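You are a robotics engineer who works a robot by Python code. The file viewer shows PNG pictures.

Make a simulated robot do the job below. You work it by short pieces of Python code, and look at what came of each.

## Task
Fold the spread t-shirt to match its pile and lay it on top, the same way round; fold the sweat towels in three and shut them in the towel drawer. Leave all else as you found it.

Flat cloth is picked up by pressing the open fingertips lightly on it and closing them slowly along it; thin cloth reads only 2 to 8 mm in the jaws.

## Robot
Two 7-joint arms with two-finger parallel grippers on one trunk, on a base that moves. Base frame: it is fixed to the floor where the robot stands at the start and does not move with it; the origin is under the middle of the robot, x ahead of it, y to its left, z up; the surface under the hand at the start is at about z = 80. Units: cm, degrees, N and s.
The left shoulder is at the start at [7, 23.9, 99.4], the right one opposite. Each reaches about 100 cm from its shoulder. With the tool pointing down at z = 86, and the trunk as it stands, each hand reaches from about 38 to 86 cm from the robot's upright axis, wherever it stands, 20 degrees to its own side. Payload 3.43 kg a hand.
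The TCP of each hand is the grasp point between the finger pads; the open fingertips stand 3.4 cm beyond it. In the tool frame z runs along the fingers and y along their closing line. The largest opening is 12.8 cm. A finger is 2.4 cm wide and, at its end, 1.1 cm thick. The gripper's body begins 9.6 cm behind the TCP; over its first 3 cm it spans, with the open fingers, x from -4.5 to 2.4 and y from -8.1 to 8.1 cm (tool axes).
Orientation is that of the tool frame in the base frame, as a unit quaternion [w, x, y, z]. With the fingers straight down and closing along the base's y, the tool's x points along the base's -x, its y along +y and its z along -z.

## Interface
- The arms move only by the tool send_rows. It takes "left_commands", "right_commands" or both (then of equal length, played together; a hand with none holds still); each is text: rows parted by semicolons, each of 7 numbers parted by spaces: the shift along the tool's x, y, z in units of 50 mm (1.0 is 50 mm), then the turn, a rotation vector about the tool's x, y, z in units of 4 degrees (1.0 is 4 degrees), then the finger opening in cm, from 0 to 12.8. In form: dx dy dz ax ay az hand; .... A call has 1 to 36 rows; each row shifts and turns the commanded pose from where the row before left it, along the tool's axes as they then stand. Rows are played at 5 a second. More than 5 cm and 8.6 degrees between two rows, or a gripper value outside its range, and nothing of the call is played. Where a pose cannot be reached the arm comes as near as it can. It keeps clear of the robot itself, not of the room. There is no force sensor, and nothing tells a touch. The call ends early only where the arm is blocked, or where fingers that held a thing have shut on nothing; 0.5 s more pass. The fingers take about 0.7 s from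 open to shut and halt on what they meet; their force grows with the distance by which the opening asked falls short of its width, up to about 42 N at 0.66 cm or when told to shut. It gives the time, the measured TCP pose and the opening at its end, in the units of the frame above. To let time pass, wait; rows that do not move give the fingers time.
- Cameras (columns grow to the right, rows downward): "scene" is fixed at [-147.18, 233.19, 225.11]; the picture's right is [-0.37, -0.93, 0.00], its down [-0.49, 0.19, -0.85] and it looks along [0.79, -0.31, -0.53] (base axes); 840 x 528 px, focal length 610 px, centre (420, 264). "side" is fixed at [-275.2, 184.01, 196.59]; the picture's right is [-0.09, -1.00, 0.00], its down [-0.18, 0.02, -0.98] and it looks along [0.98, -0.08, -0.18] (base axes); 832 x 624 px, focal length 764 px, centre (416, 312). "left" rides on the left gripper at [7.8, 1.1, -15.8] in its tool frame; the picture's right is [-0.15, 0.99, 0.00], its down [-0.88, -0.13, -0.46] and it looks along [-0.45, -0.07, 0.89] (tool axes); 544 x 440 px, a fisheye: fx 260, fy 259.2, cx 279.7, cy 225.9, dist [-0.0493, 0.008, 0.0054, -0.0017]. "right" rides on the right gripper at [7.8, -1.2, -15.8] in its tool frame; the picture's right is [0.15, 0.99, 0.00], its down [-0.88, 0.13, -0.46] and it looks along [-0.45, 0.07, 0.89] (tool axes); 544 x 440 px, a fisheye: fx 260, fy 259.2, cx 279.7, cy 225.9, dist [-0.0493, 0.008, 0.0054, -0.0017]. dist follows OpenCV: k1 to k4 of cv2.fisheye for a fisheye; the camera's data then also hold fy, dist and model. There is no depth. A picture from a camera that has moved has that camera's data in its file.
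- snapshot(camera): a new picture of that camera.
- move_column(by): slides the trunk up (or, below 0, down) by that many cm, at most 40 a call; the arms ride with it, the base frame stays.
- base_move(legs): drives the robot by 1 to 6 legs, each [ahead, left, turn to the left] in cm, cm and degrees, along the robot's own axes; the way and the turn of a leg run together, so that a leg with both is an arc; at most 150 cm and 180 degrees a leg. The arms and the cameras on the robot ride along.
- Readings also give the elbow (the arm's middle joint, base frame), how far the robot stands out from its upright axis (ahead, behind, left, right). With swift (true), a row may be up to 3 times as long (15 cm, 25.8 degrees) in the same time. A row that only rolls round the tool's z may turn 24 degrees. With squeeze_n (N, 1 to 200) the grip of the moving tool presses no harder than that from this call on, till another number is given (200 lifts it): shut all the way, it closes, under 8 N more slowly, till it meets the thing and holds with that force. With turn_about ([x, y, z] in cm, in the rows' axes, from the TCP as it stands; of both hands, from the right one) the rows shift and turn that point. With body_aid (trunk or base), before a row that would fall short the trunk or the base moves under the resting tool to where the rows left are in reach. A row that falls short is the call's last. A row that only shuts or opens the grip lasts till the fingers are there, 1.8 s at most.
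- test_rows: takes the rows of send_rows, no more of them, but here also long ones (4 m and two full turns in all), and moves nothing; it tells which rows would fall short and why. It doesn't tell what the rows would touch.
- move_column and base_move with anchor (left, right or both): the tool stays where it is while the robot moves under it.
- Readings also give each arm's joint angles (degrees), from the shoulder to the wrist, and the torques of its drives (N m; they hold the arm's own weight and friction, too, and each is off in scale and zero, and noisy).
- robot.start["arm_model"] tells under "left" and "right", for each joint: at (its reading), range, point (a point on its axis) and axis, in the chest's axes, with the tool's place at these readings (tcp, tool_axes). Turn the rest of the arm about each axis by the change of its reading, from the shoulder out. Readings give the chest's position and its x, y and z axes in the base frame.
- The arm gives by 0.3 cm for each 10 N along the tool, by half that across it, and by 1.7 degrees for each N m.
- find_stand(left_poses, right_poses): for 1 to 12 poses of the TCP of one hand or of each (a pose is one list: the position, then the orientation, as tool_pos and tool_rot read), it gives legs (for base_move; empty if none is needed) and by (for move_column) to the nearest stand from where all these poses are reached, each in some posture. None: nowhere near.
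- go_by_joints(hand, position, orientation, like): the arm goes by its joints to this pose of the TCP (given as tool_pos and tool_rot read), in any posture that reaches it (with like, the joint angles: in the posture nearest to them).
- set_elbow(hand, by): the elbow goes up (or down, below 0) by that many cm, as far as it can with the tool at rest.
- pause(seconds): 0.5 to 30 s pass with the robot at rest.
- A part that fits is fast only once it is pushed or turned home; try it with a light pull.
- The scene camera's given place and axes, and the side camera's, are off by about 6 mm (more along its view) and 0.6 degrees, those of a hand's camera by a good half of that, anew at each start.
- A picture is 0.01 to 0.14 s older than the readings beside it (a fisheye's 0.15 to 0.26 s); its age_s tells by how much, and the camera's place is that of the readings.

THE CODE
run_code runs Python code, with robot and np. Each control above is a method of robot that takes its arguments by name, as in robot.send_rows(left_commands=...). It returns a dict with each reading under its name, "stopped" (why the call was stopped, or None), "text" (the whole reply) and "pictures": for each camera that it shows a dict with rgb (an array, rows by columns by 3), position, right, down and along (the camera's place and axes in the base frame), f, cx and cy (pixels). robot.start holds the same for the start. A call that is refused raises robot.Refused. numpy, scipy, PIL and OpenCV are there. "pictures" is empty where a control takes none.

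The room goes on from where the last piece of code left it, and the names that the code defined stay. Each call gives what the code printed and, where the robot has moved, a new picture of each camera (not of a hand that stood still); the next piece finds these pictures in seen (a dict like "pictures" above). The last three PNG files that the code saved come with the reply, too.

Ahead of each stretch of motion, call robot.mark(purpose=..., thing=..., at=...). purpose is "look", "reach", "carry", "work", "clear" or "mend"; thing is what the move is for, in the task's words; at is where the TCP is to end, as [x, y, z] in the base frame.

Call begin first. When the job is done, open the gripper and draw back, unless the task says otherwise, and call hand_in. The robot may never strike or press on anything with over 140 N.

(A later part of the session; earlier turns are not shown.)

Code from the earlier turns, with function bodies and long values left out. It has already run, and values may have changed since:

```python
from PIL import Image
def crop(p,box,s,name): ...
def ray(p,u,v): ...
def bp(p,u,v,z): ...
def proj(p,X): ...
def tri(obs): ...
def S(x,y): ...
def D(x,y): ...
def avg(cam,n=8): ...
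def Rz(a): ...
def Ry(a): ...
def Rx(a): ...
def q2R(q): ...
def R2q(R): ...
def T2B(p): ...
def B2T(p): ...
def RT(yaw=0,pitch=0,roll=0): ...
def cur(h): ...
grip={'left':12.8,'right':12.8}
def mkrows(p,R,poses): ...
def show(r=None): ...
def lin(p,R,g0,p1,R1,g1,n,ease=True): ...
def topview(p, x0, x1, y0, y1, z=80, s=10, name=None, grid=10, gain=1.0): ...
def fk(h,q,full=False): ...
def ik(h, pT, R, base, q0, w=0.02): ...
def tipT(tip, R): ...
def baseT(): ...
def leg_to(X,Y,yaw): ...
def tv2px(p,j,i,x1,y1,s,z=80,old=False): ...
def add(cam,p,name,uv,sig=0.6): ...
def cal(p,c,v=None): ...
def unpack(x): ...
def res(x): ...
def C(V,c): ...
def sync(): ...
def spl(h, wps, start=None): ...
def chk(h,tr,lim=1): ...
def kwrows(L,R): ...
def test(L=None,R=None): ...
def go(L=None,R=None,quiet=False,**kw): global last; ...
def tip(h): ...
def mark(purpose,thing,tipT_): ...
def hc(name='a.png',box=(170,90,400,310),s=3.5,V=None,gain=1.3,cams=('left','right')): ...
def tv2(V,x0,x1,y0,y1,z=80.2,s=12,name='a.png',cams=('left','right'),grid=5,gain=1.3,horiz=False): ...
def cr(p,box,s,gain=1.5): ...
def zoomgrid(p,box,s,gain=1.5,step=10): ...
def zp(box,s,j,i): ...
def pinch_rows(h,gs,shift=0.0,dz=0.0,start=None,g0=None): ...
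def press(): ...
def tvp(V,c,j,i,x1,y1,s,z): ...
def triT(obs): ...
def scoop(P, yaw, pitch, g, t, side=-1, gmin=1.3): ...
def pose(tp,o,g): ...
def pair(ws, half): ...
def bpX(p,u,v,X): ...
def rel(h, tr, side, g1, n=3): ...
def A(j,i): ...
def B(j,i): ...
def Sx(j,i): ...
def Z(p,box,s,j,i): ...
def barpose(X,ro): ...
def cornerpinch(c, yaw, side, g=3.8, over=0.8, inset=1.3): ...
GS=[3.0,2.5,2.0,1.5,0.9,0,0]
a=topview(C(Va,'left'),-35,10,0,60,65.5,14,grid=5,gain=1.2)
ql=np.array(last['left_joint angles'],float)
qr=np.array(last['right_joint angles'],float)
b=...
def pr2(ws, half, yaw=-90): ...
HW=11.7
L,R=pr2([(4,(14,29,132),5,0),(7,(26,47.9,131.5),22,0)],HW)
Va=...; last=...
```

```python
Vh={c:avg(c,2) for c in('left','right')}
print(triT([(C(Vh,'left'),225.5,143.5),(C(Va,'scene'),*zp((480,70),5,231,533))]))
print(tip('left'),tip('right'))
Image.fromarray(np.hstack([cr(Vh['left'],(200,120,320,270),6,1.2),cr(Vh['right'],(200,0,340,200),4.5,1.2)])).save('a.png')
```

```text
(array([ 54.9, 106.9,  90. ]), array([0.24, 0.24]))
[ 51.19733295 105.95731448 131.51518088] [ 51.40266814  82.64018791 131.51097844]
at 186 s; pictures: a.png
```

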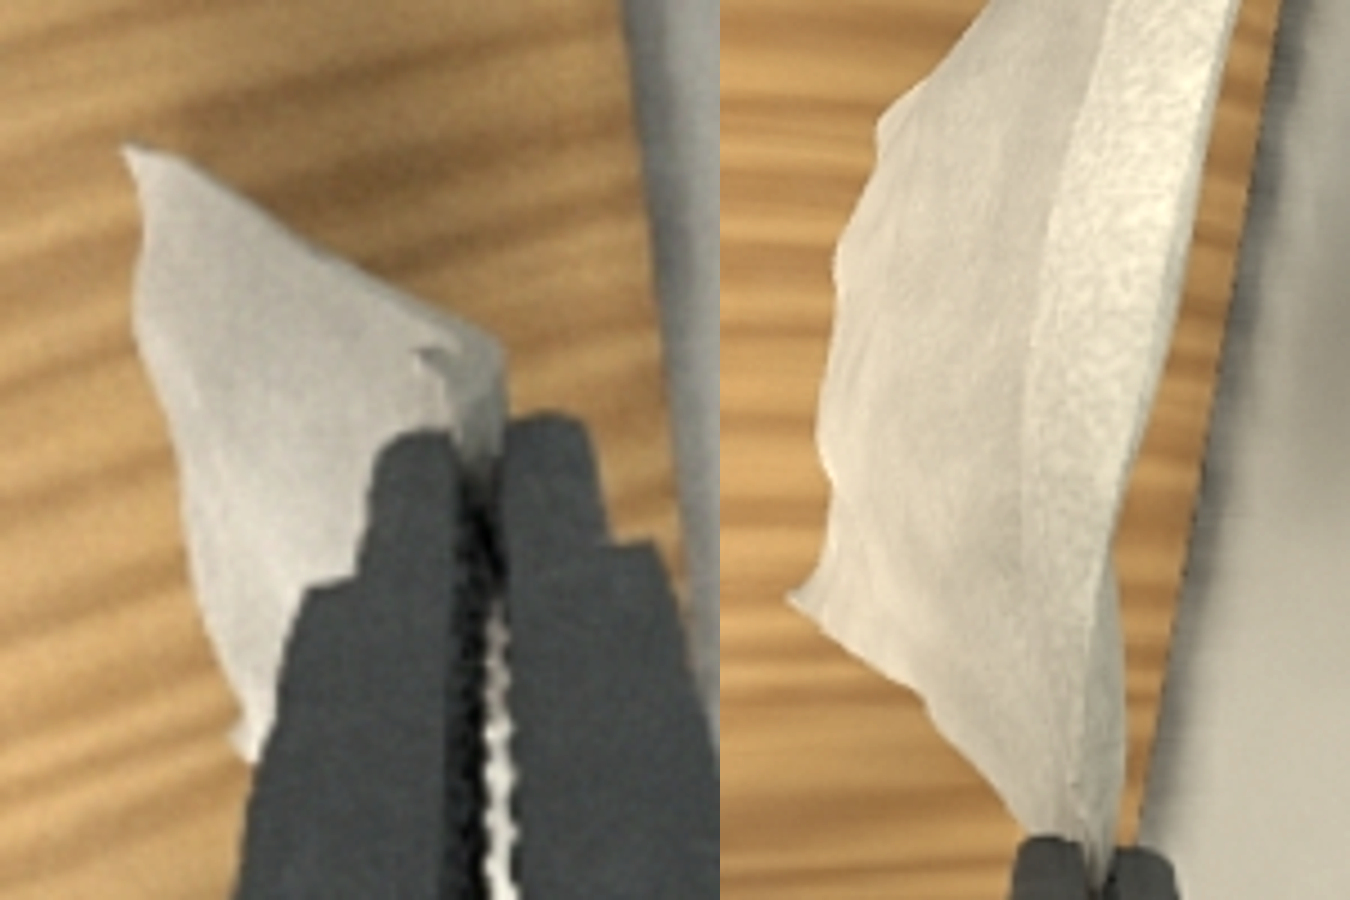

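```python
L,R=pr2([(4,(51.3,94.2,123.5),20,0),(3,(47.5,94.2,119.3),18,0),(10,(20,94.2,92),0,0)],HW)
if test(L,R):
    mark('work','white sweat towel',(20,94,92))
    go(L,R)
    Va={c:avg(c,2) for c in('left','right','scene')}
    tv2(Va,10,62,74,114,z=80.35,s=16,cams=('left','right'),gain=1.0,horiz=True)
```

```text
left 17 rows, max step [4.7 2.3]
right 17 rows, max step [4.7 2.3]
every row is in reach
left tip [ 20.04 105.98  91.94] err [ 0.04  0.07 -0.06] rot err [ 0.2 -0.   0.2] open 0.38 q [92.8, 33.3, -104.4, 129.0, 83.5, -78.7, 6.1] tq [24.1, -0.7, 7.88, 1.12, 0.03, -0.1, -0.08]
right tip [19.98 82.53 92.03] err [-0.02  0.02  0.03] rot err [ 0.3 -0.   0. ] open 0.4 q [106.1, 28.6, -120.7, 129.3, -93.5, 63.3, 8.0] tq [22.71, -1.07, 8.51, -0.12, -0.16, 0.14, 0.12]
at 191 s; pictures: scene, right, left, side, a.png
```

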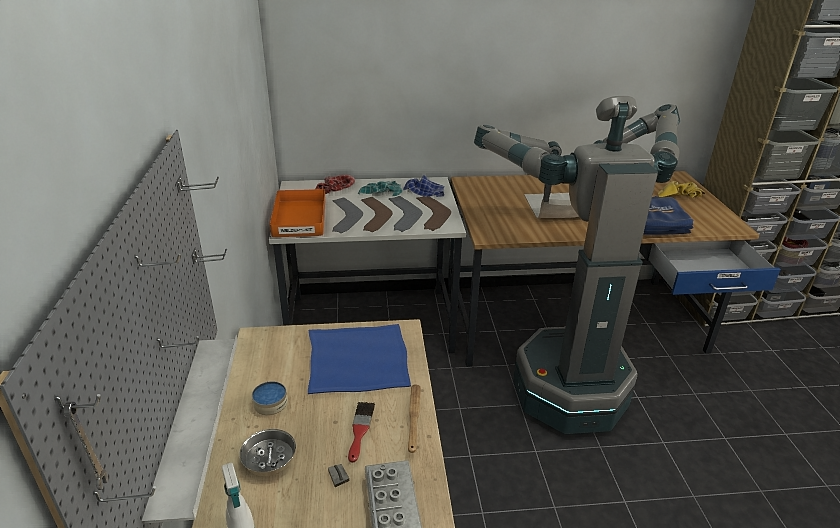

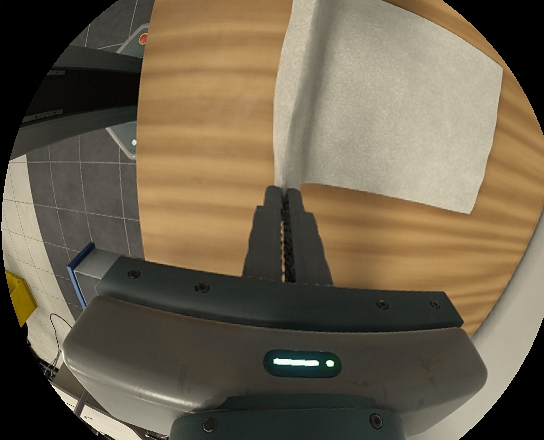

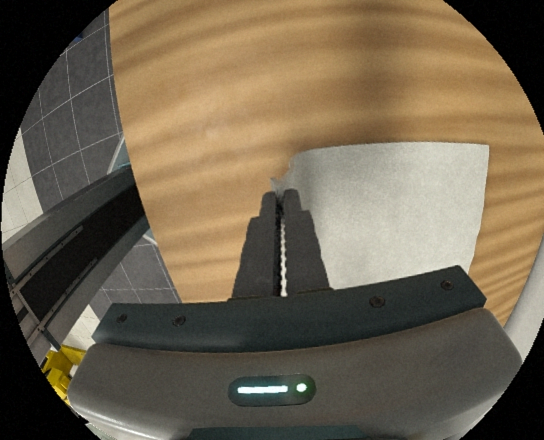

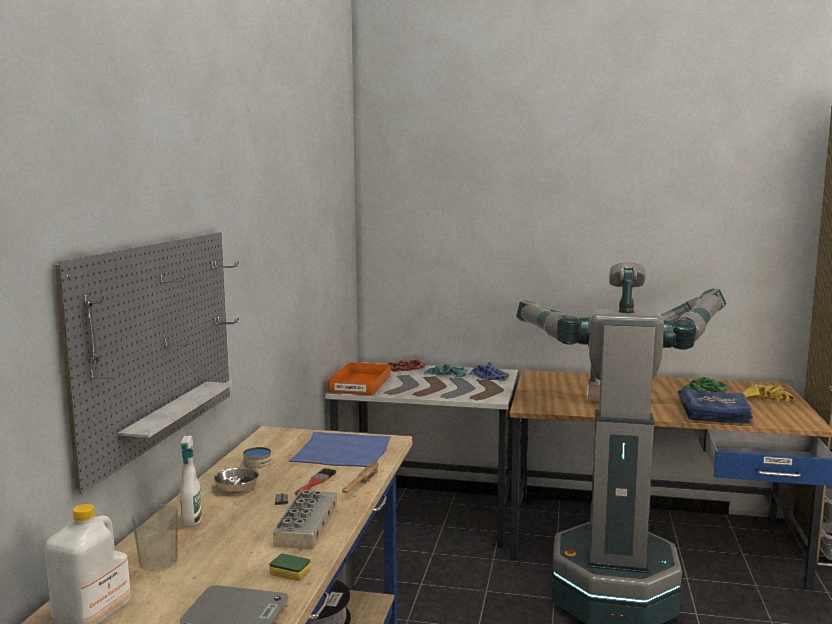

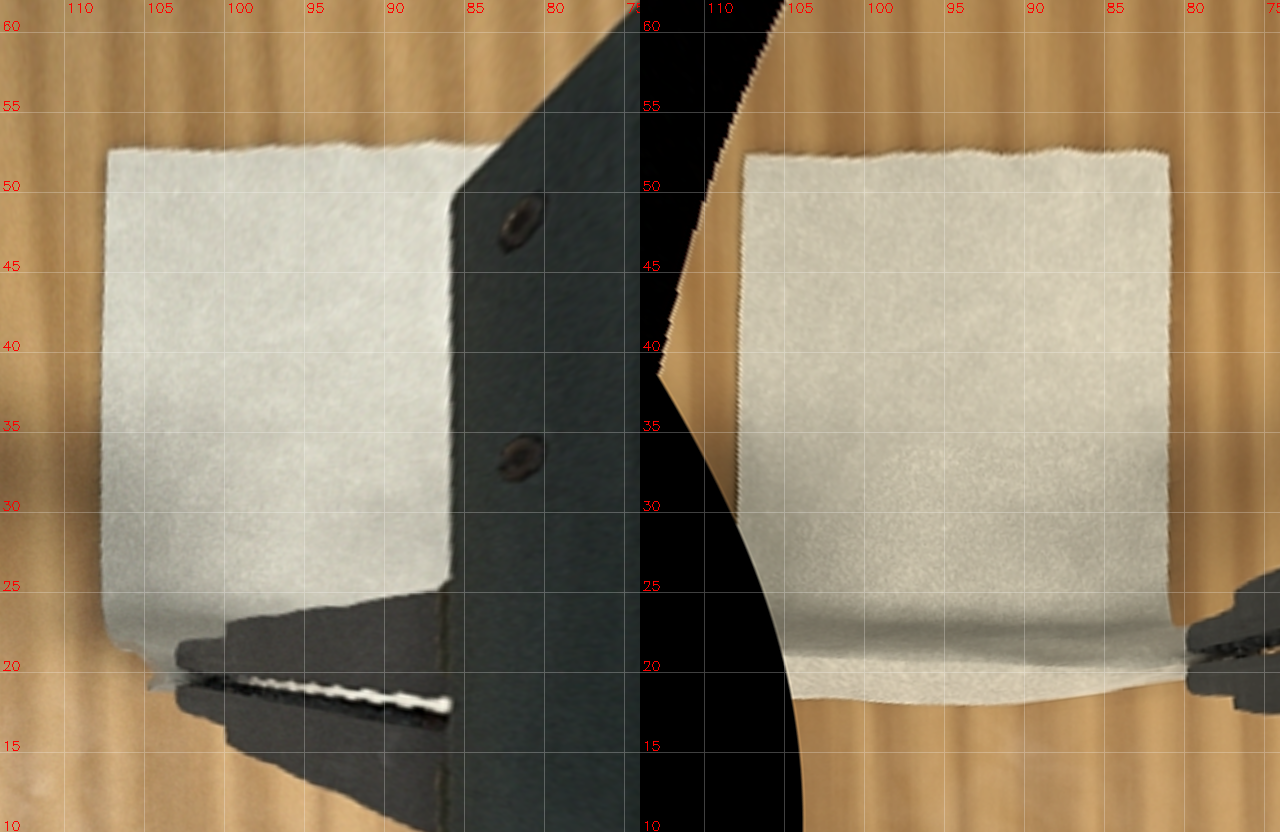

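```python
L,R=pr2([(4,(24.8,94.25,88),-16,0),(5,(30.7,94.25,82.4),-38,0)],HW)
def release(L,R,side,g1=2.8):
    L1=rel('left',L,side,g1);R1=rel('right',R,side,g1)
    return L1,R1,B2T(L1[-1][0]+3.4*L1[-1][1][:,2]),B2T(R1[-1][0]+3.4*R1[-1][1][:,2])
L1,R1,tl,tr_=release(L,R,+1)
grip['left']=grip['right']=2.8
L2=spl('left',[(3,tl+[3,0,2.8],(-90,0,-32),3.0),(7,(49.5,106.1,86),(-90,0,0),3.5)],start=L1[-1][:2])
R2=spl('right',[(3,tr_+[3,0,2.8],(-90,0,-32),3.0),(7,(49.5,82.4,86),(-90,0,0),3.5)],start=R1[-1][:2])
grip['left']=grip['right']=0
if test(L+L1+L2,R+R1+R2):
    mark('work','white sweat towel',(30.7,94,82.4)); go(L+L1,R+R1)
    mark('reach','white sweat towel far corners',(50,94,80.3)); go(L2,R2)
    Va={c:avg(c,2) for c in('left','right','scene')}
    tv2(Va,14,60,74,114,z=80.5,s=18,cams=('left','right'),gain=1.0,horiz=True)
```

```text
left 22 rows, max step [2.6 5.6]
right 22 rows, max step [2.6 5.6]
every row is in reach
left tip [ 29.98 106.03  82.97] err [ 0.1   0.08 -0.08] rot err [ 0.  -0.1  0.1] open 2.81 q [78.7, 17.4, -103.9, 65.2, 115.0, -95.8, -44.1] tq [31.48, -0.59, 7.71, 0.84, 0.46, -0.49, -0.01]
right tip [29.92 82.72 83.01] err [ 0.06  0.16 -0.05] rot err [ 0.1  0.1 -0.2] open 2.8 q [84.2, 15.4, -115.8, 65.4, -55.3, 89.4, -47.0] tq [30.93, 1.37, 8.86, -0.66, 0.43, 0.62, 0.16]
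left tip [ 49.64 106.15  85.97] err [ 0.14  0.05 -0.03] rot err [0.1 0.1 0. ] open 3.41 q [86.5, 16.5, -104.1, 62.7, 93.7, -74.9, -44.0] tq [32.4, -0.47, 7.64, -0.48, -0.2, 0.01, -0.04]
right tip [49.55 82.49 86.  ] err [0.06 0.1  0.  ] rot err [0.  0.2 0. ] open 3.4 q [92.6, 14.3, -117.7, 63.0, -74.7, 67.3, -44.8] tq [31.59, 0.18, 8.77, -2.54, -0.22, 0.1, 0.06]
at 196 s; pictures: scene, right, left, side, a.png
```

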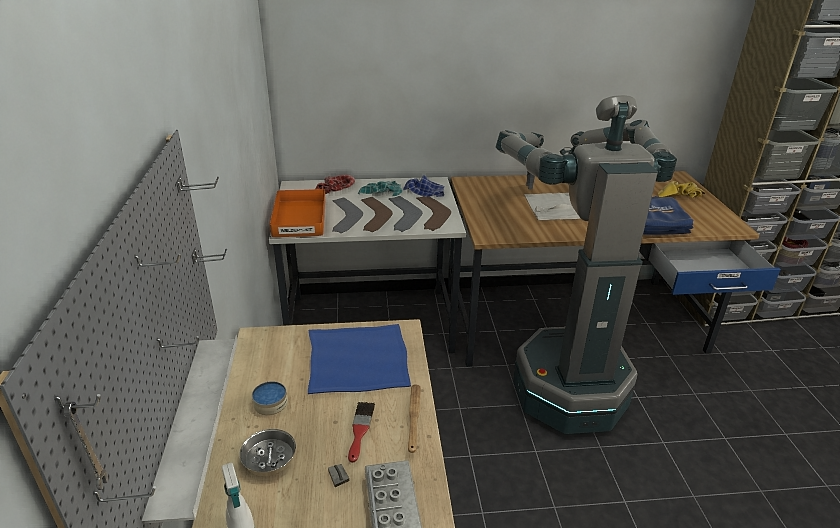

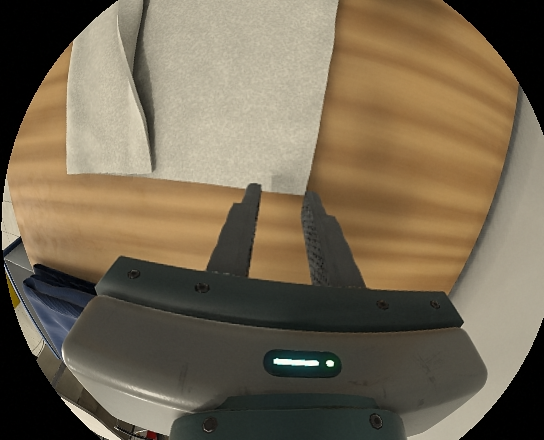

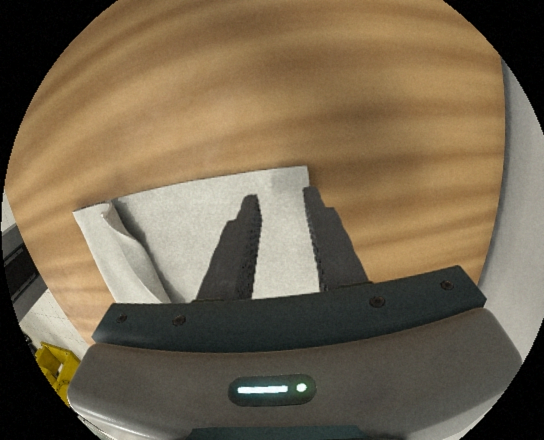

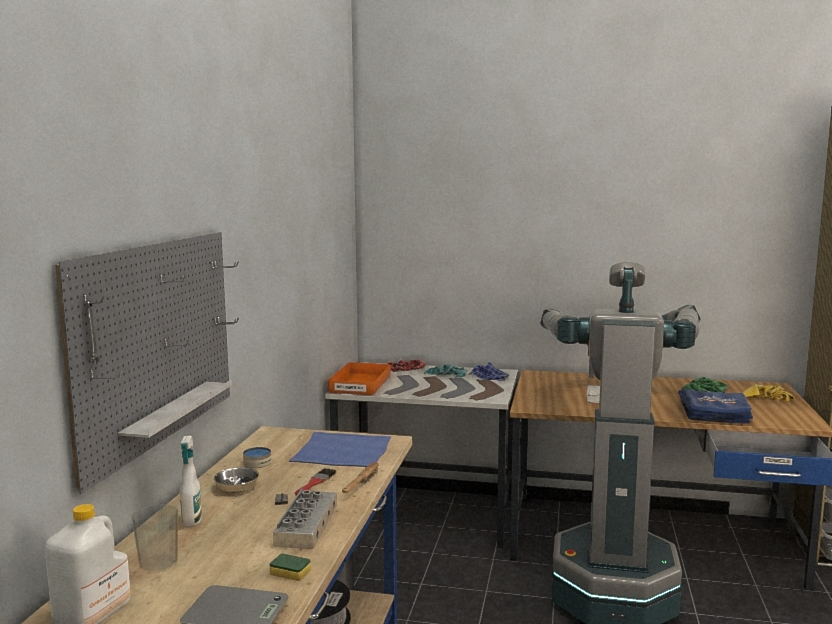

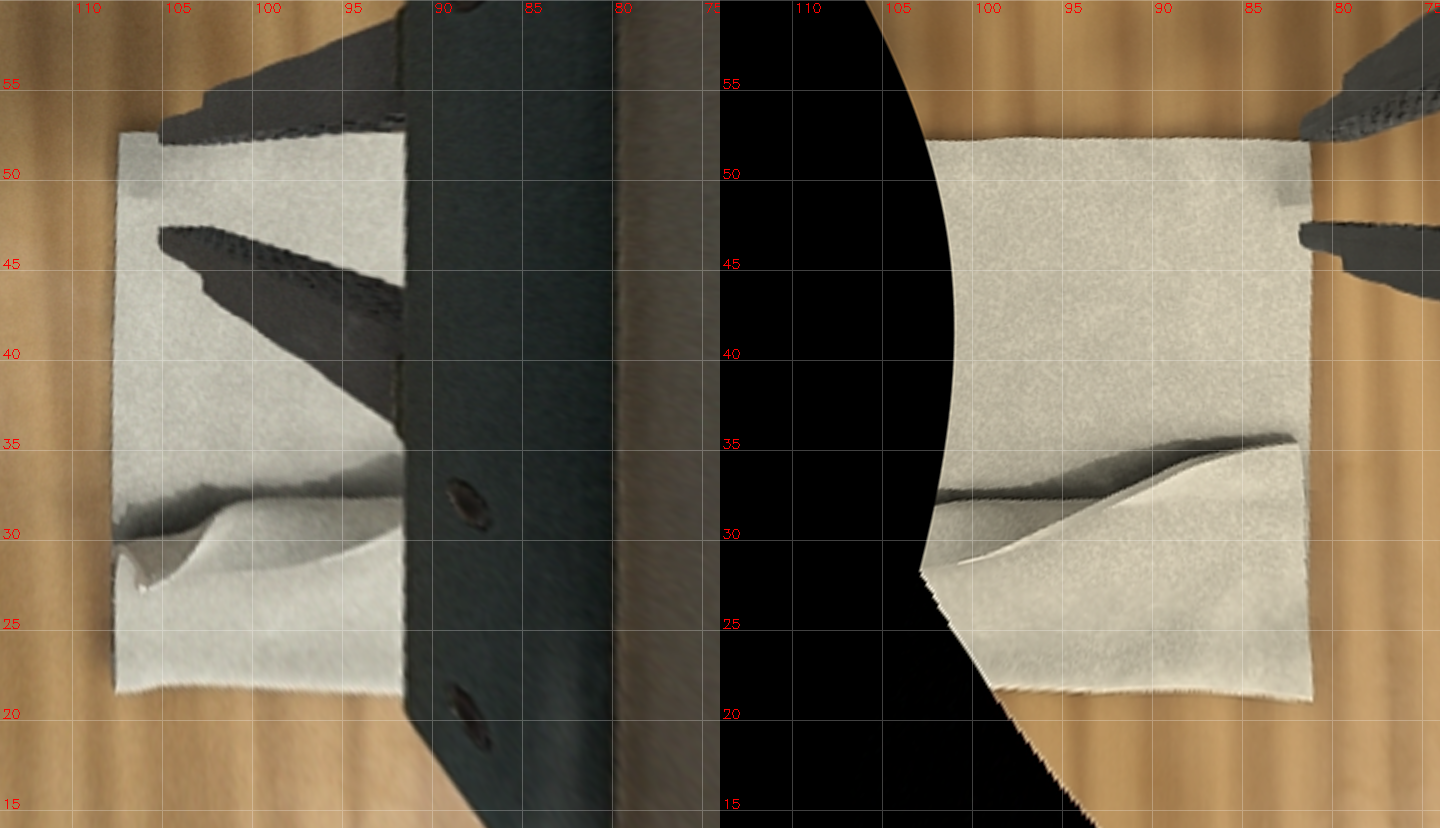

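```python
def tvq(V,c,j,i,x1,y1,s,z): return tvp(V,c,j,i,x1,y1,s,z)
Image.fromarray(np.hstack([cr(Va['left'],(60,170,200,310),6,1.0),cr(Va['right'],(50,0,190,190),6*140/190,1.0)])[:,:]).save('a.png')
Image.fromarray(cr(Va['scene'],(515,185,595,230),14,1.2)).save('b.png')
print(triT([tvp(Va,'left',300,560,60,114,18,80.5),tvp(Va,'right',1010-720,546,60,114,18,80.5)]))
print(triT([tvp(Va,'left',380,538,60,114,18,80.5),tvp(Va,'right',1075-720,512,60,114,18,80.5)]))
```

```text
(array([29.8, 97.8, 81.1]), array([0.26, 0.26]))
(array([31.9, 94.2, 81.8]), array([0.48, 0.48]))
at 196 s; pictures: a.png, b.png
```

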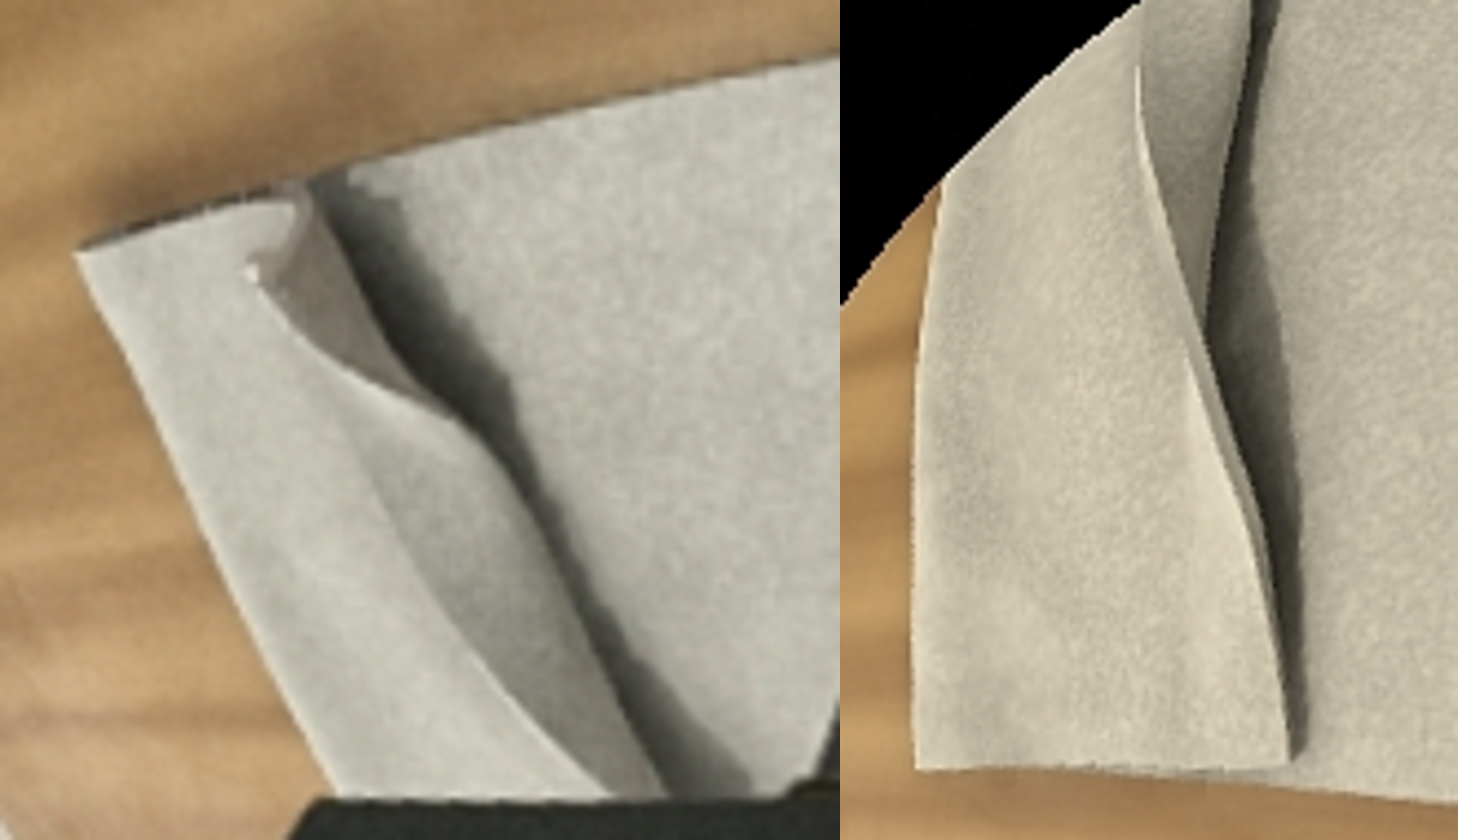

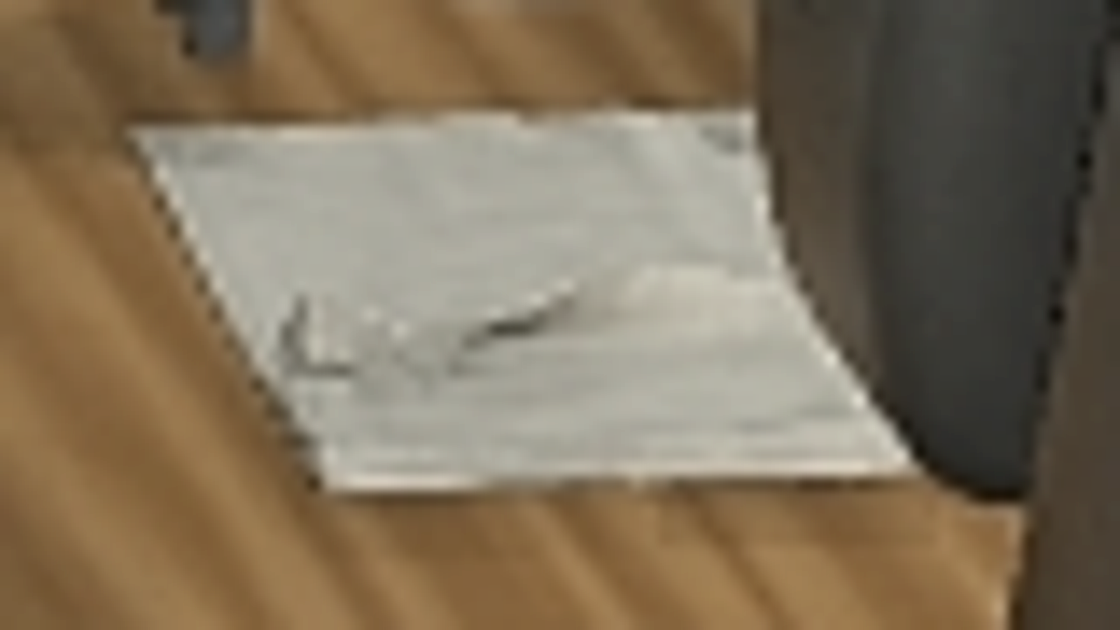

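```python
L=spl('left',[(6,(27,103.8,85.5),(-90,0,0),0),(3,(26.4,103.8,81.2),(-90,0,0),0),(6,(36.3,103.8,81.1),(-90,0,0),0),(3,(41,105,84.5),(-90,0,0),2.0),(4,(49.6,106.1,85),(-90,0,0),3.5)])
if test(L,None):
    mark('work','white sweat towel curled edge',(36,103.8,81.1)); go(L,None)
    Va={c:avg(c,2) for c in('left','right','scene')}
    tv2(Va,14,60,74,114,z=80.5,s=18,cams=('left','right'),gain=1.0,horiz=True)
```

```text
left 22 rows, max step [4.8 0. ]
every row is in reach
left tip [ 49.66 106.22  84.99] err [ 0.06  0.12 -0.01] rot err [ 0.1  0.1 -0.1] open 3.49 q [85.6, 16.3, -104.3, 62.0, 93.5, -74.2, -44.5] tq [32.49, -1.34, 7.18, -0.71, -0.19, 0.06, -0.05]
at 201 s; pictures: scene, left, side, a.png
```

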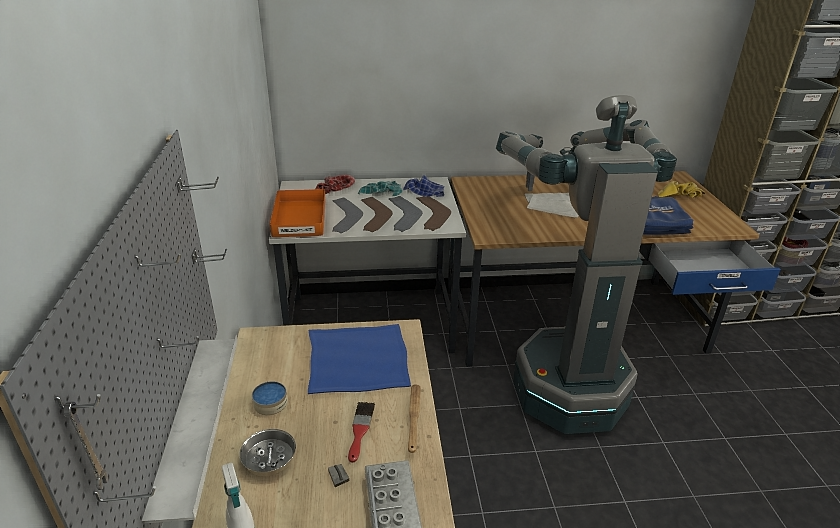

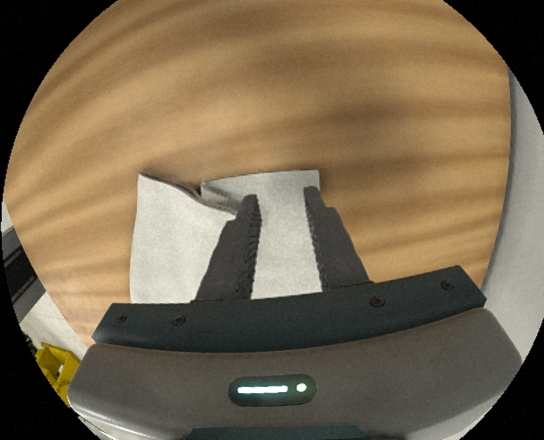

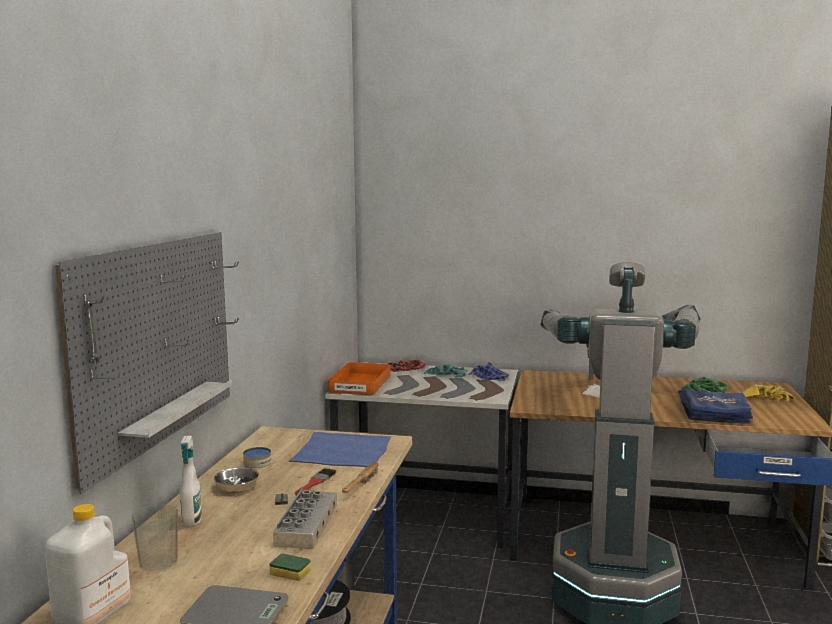

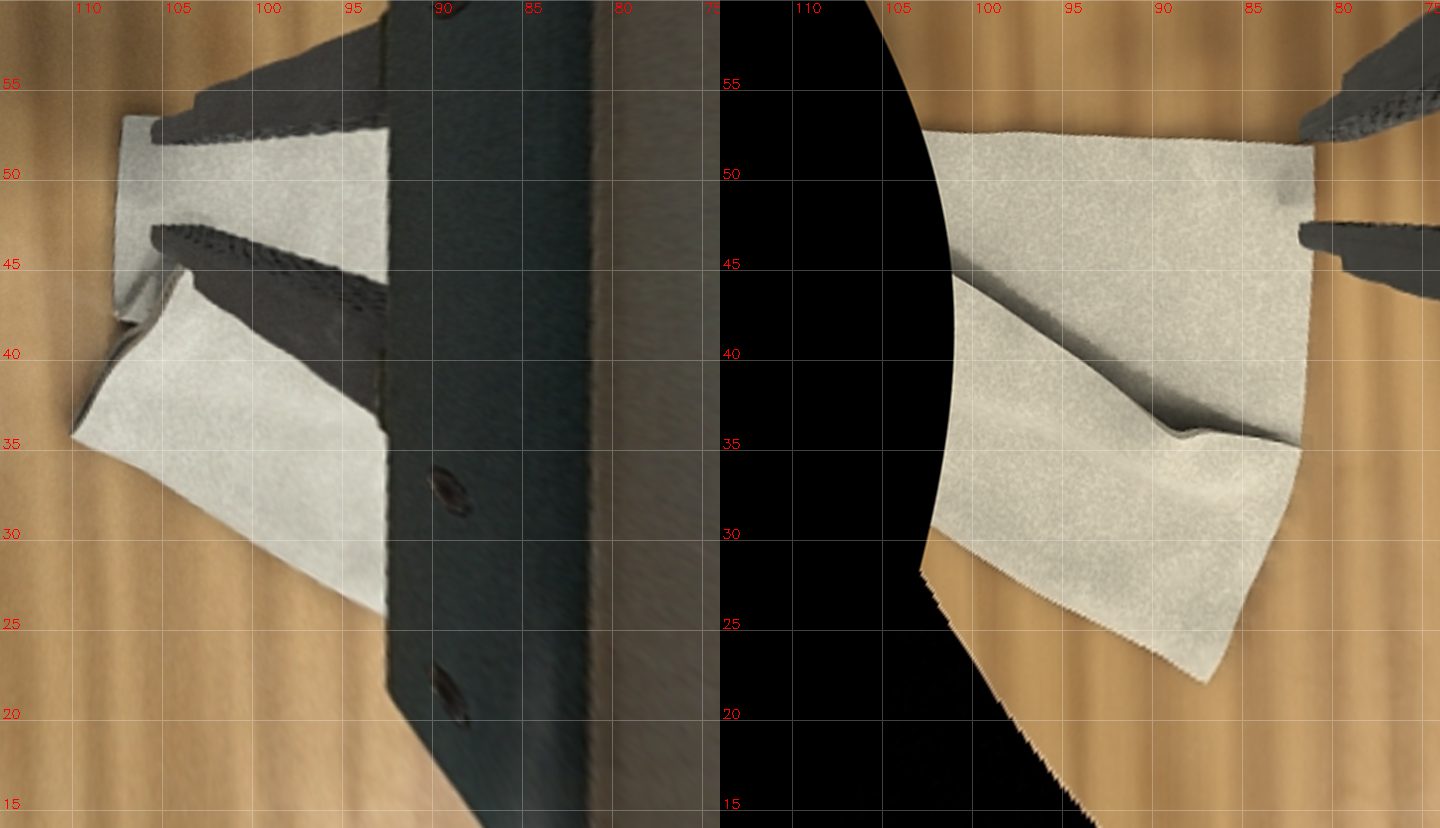

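```python
mark('mend','white sweat towel',(23.3,105,80.8))
R=spl('right',[(4,(49.3,82.4,81.2),(-90,0,0),3.5),(2,(49.3,82.4,80.05),(-90,0,0),3.5)])
R+=pinch_rows('right',GS,-1,start=R[-1][:2],g0=3.5)
L=spl('left',[(6,(37,106.8,85.5),(-90,0,0),0),(4,(35.2,106.9,82),(-90,0,0),0),(3,(35.2,106.9,80.7),(-90,0,0),0)])
if test(L,R):
    go(L,R);print(press())
    _=hc(gain=1.0)
```

```text
left 13 rows, max step [2.6 0. ]
right 13 rows, max step [1.5 0. ]
every row is in reach
left tip [ 35.3  107.1   80.82] err [0.1  0.18 0.12] rot err [ 0.3  0.  -0.1] open 0.0 q [85.0, 27.6, -109.7, 96.0, 82.6, -68.8, -19.7] tq [25.98, -1.51, 7.87, 0.64, -0.06, 0.18, -0.06]
right tip [48.16 82.56 80.36] err [0.24 0.16 0.31] rot err [-0.  -0.3  0. ] open 0.41 q [88.6, 14.0, -120.1, 63.7, -77.1, 61.8, -42.8] tq [24.97, 0.91, 5.82, -0.79, 0.32, 0.72, 0.1]
[np.float64(0.12), np.float64(0.31)]
at 204 s; pictures: scene, right, left, side, a.png
```

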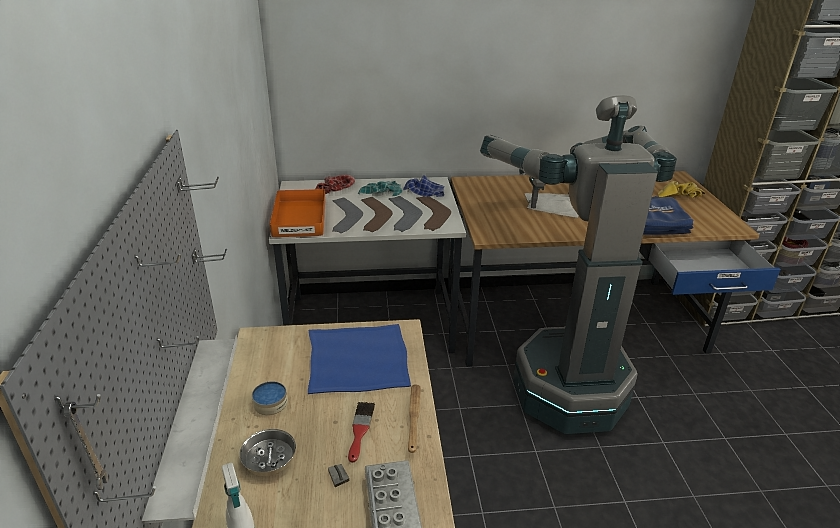

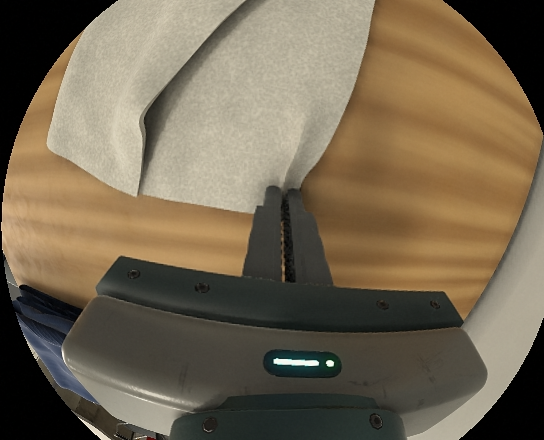

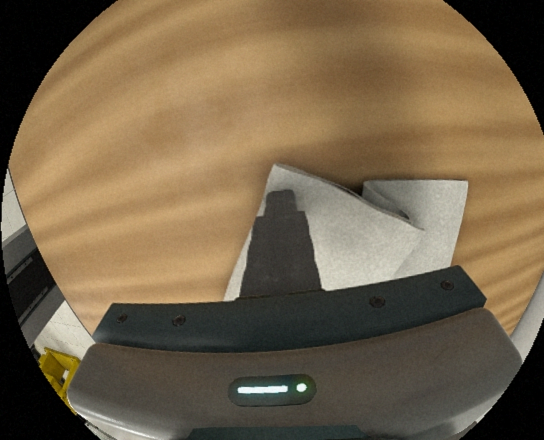

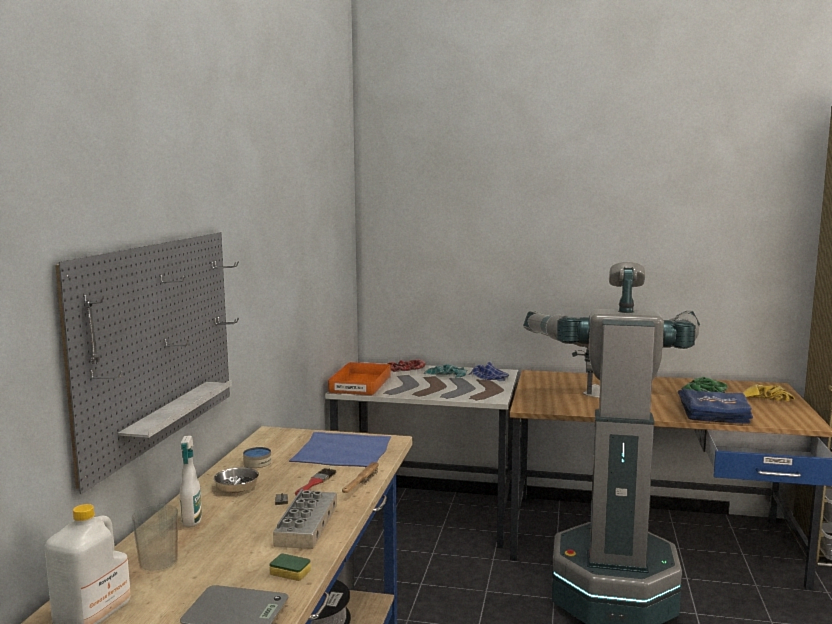

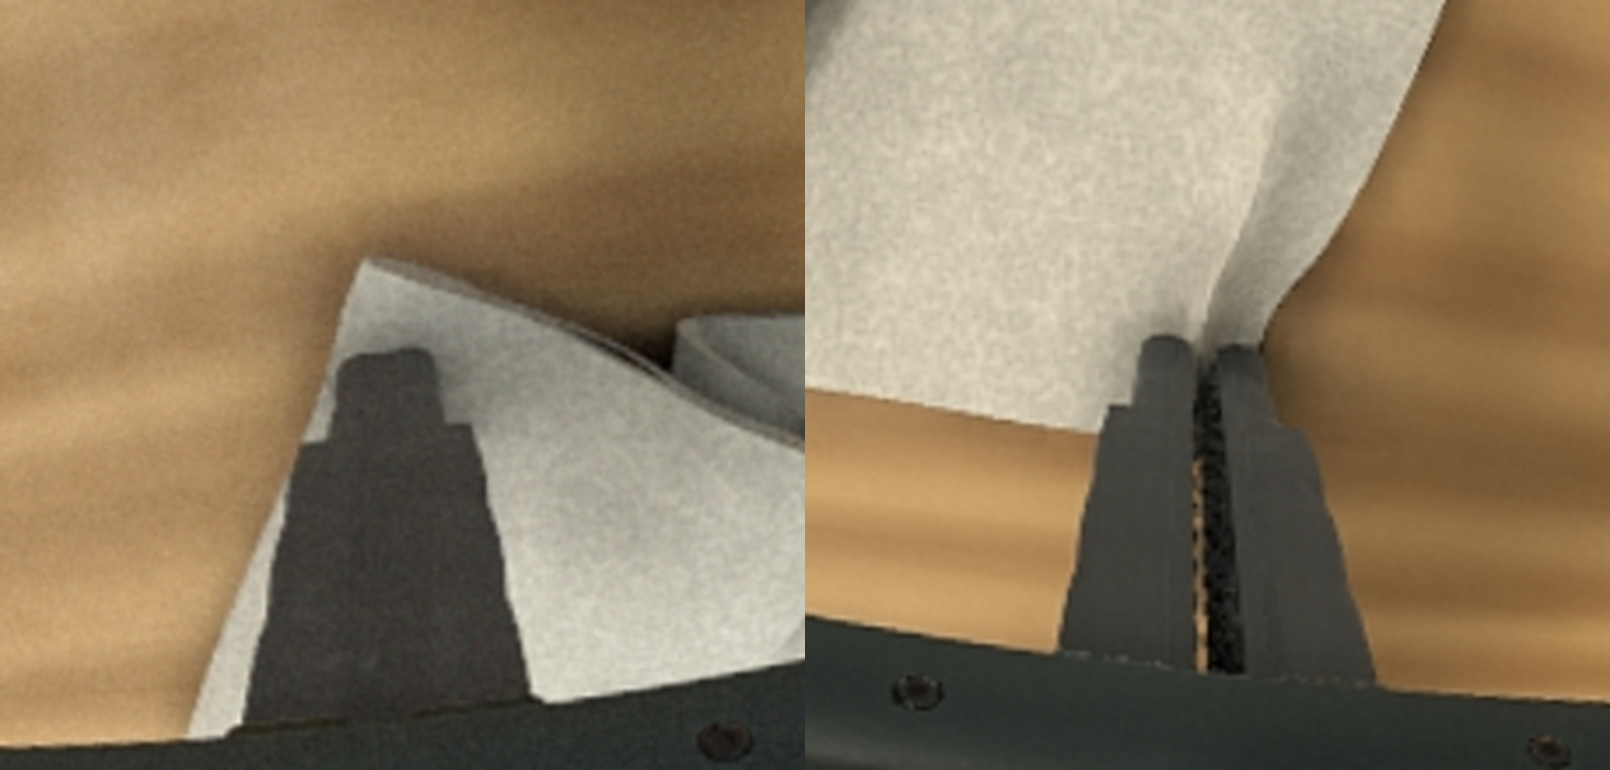

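```python
L=spl('left',[(6,(28.8,106.8,80.7),(-76,0,0),0),(6,(22.7,104.8,80.7),(-62,0,0),0)])
if test(L,None):
    go(L,None);print(press())
    Va={c:avg(c,2) for c in('left','right','scene')}
    tv2(Va,14,60,74,114,z=80.5,s=18,cams=('left','right'),gain=1.0,horiz=True)
```

```text
left 12 rows, max step [1.3 2.8]
every row is in reach
left tip [ 22.83 104.98  80.76] err [0.12 0.18 0.06] rot err [ 0.1 -0.1 -0.3] open 0.0 q [82.6, 29.8, -110.4, 118.1, 72.0, -72.5, 30.0] tq [21.61, -1.37, 6.62, 2.79, 0.32, 0.07, -0.12]
[np.float64(0.06), np.float64(0.31)]
at 207 s; pictures: scene, left, side, a.png
```

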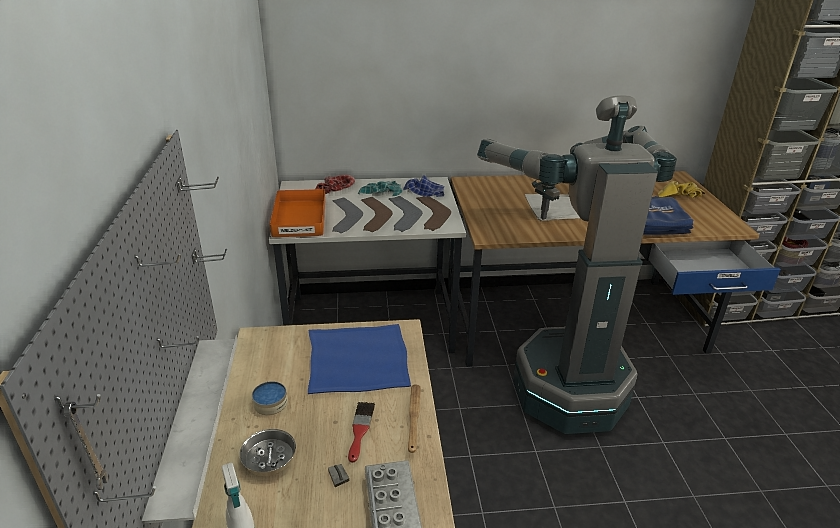

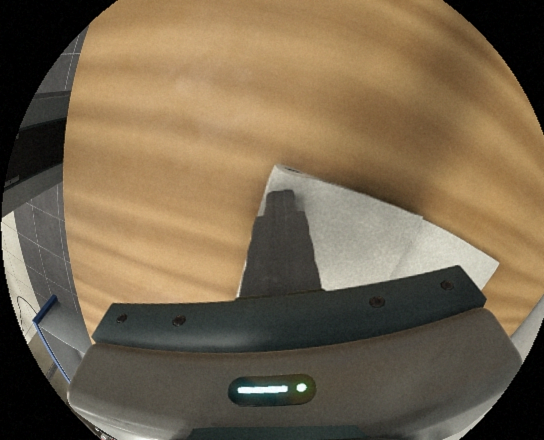

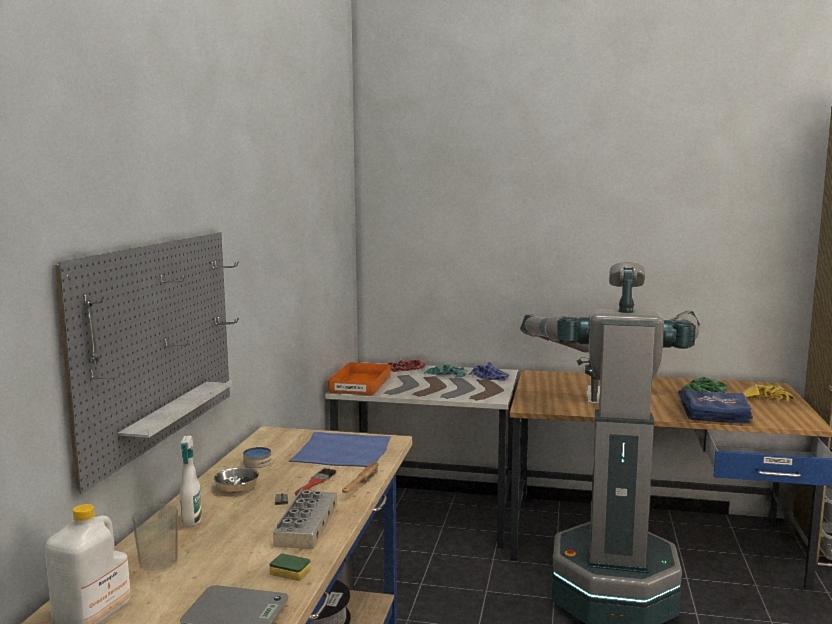

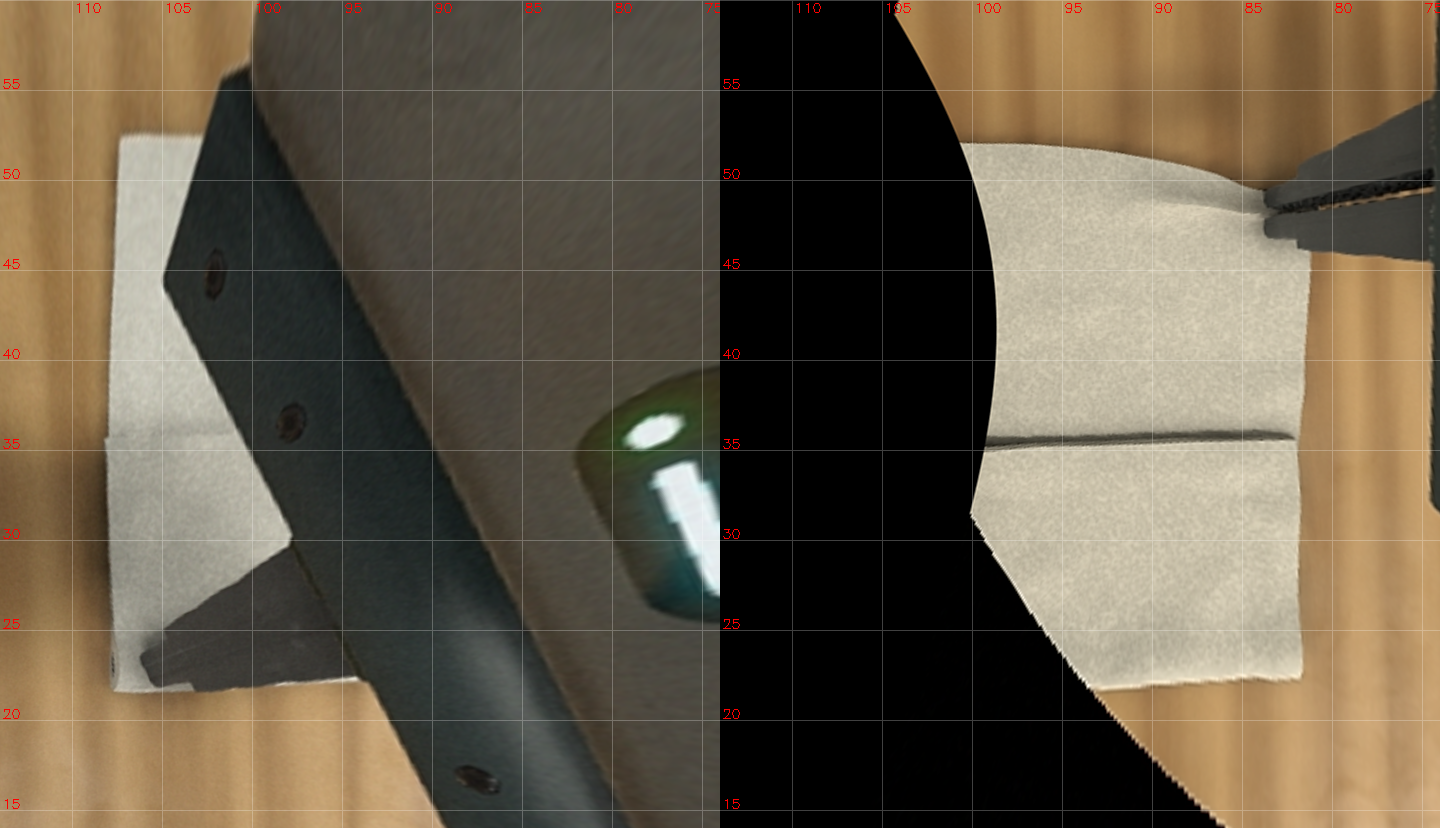

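```python
L=spl('left',[(2,(22.7,104.8,83.5),(-62,0,0),0),(8,(48.5,106,85),(-88,0,0),3.1),(3,(50.1,105.9,81.2),(-90,0,0),3.1),(2,(50.1,105.9,80.05),(-90,0,0),3.1)])
GS2=[2.6,2.1,1.6,1.2,0.6,0,0]
L1=pinch_rows('left',GS2,-1,start=L[-1][:2],g0=3.1)
if test(L+L1,None):
    mark('reach','white sweat towel far corner',(50,106,80.3))
    go(L,None);print(press())
    if 0.15<press()[0]<0.6: go(L1,None)
    _=hc(gain=1.0)
```

```text
left 22 rows, max step [4.1 4.1]
every row is in reach
left tip [ 50.21 106.05  80.46] err [0.11 0.14 0.41] rot err [ 0.1 -0.1 -0.1] open 3.1 q [81.1, 13.8, -103.8, 55.8, 91.4, -71.9, -47.4] tq [27.57, -1.85, 5.99, -0.54, -0.13, 0.23, -0.14]
[np.float64(0.41), np.float64(0.31)]
left tip [ 49.29 105.93  80.5 ] err [0.35 0.04 0.45] rot err [-0.3 -0.7 -0.2] open 0.64 q [81.4, 15.5, -104.0, 60.3, 90.1, -71.0, -44.5] tq [25.07, -0.4, 4.18, 0.83, 0.42, -0.56, 0.03]
at 212 s; pictures: scene, left, side, a.png
```

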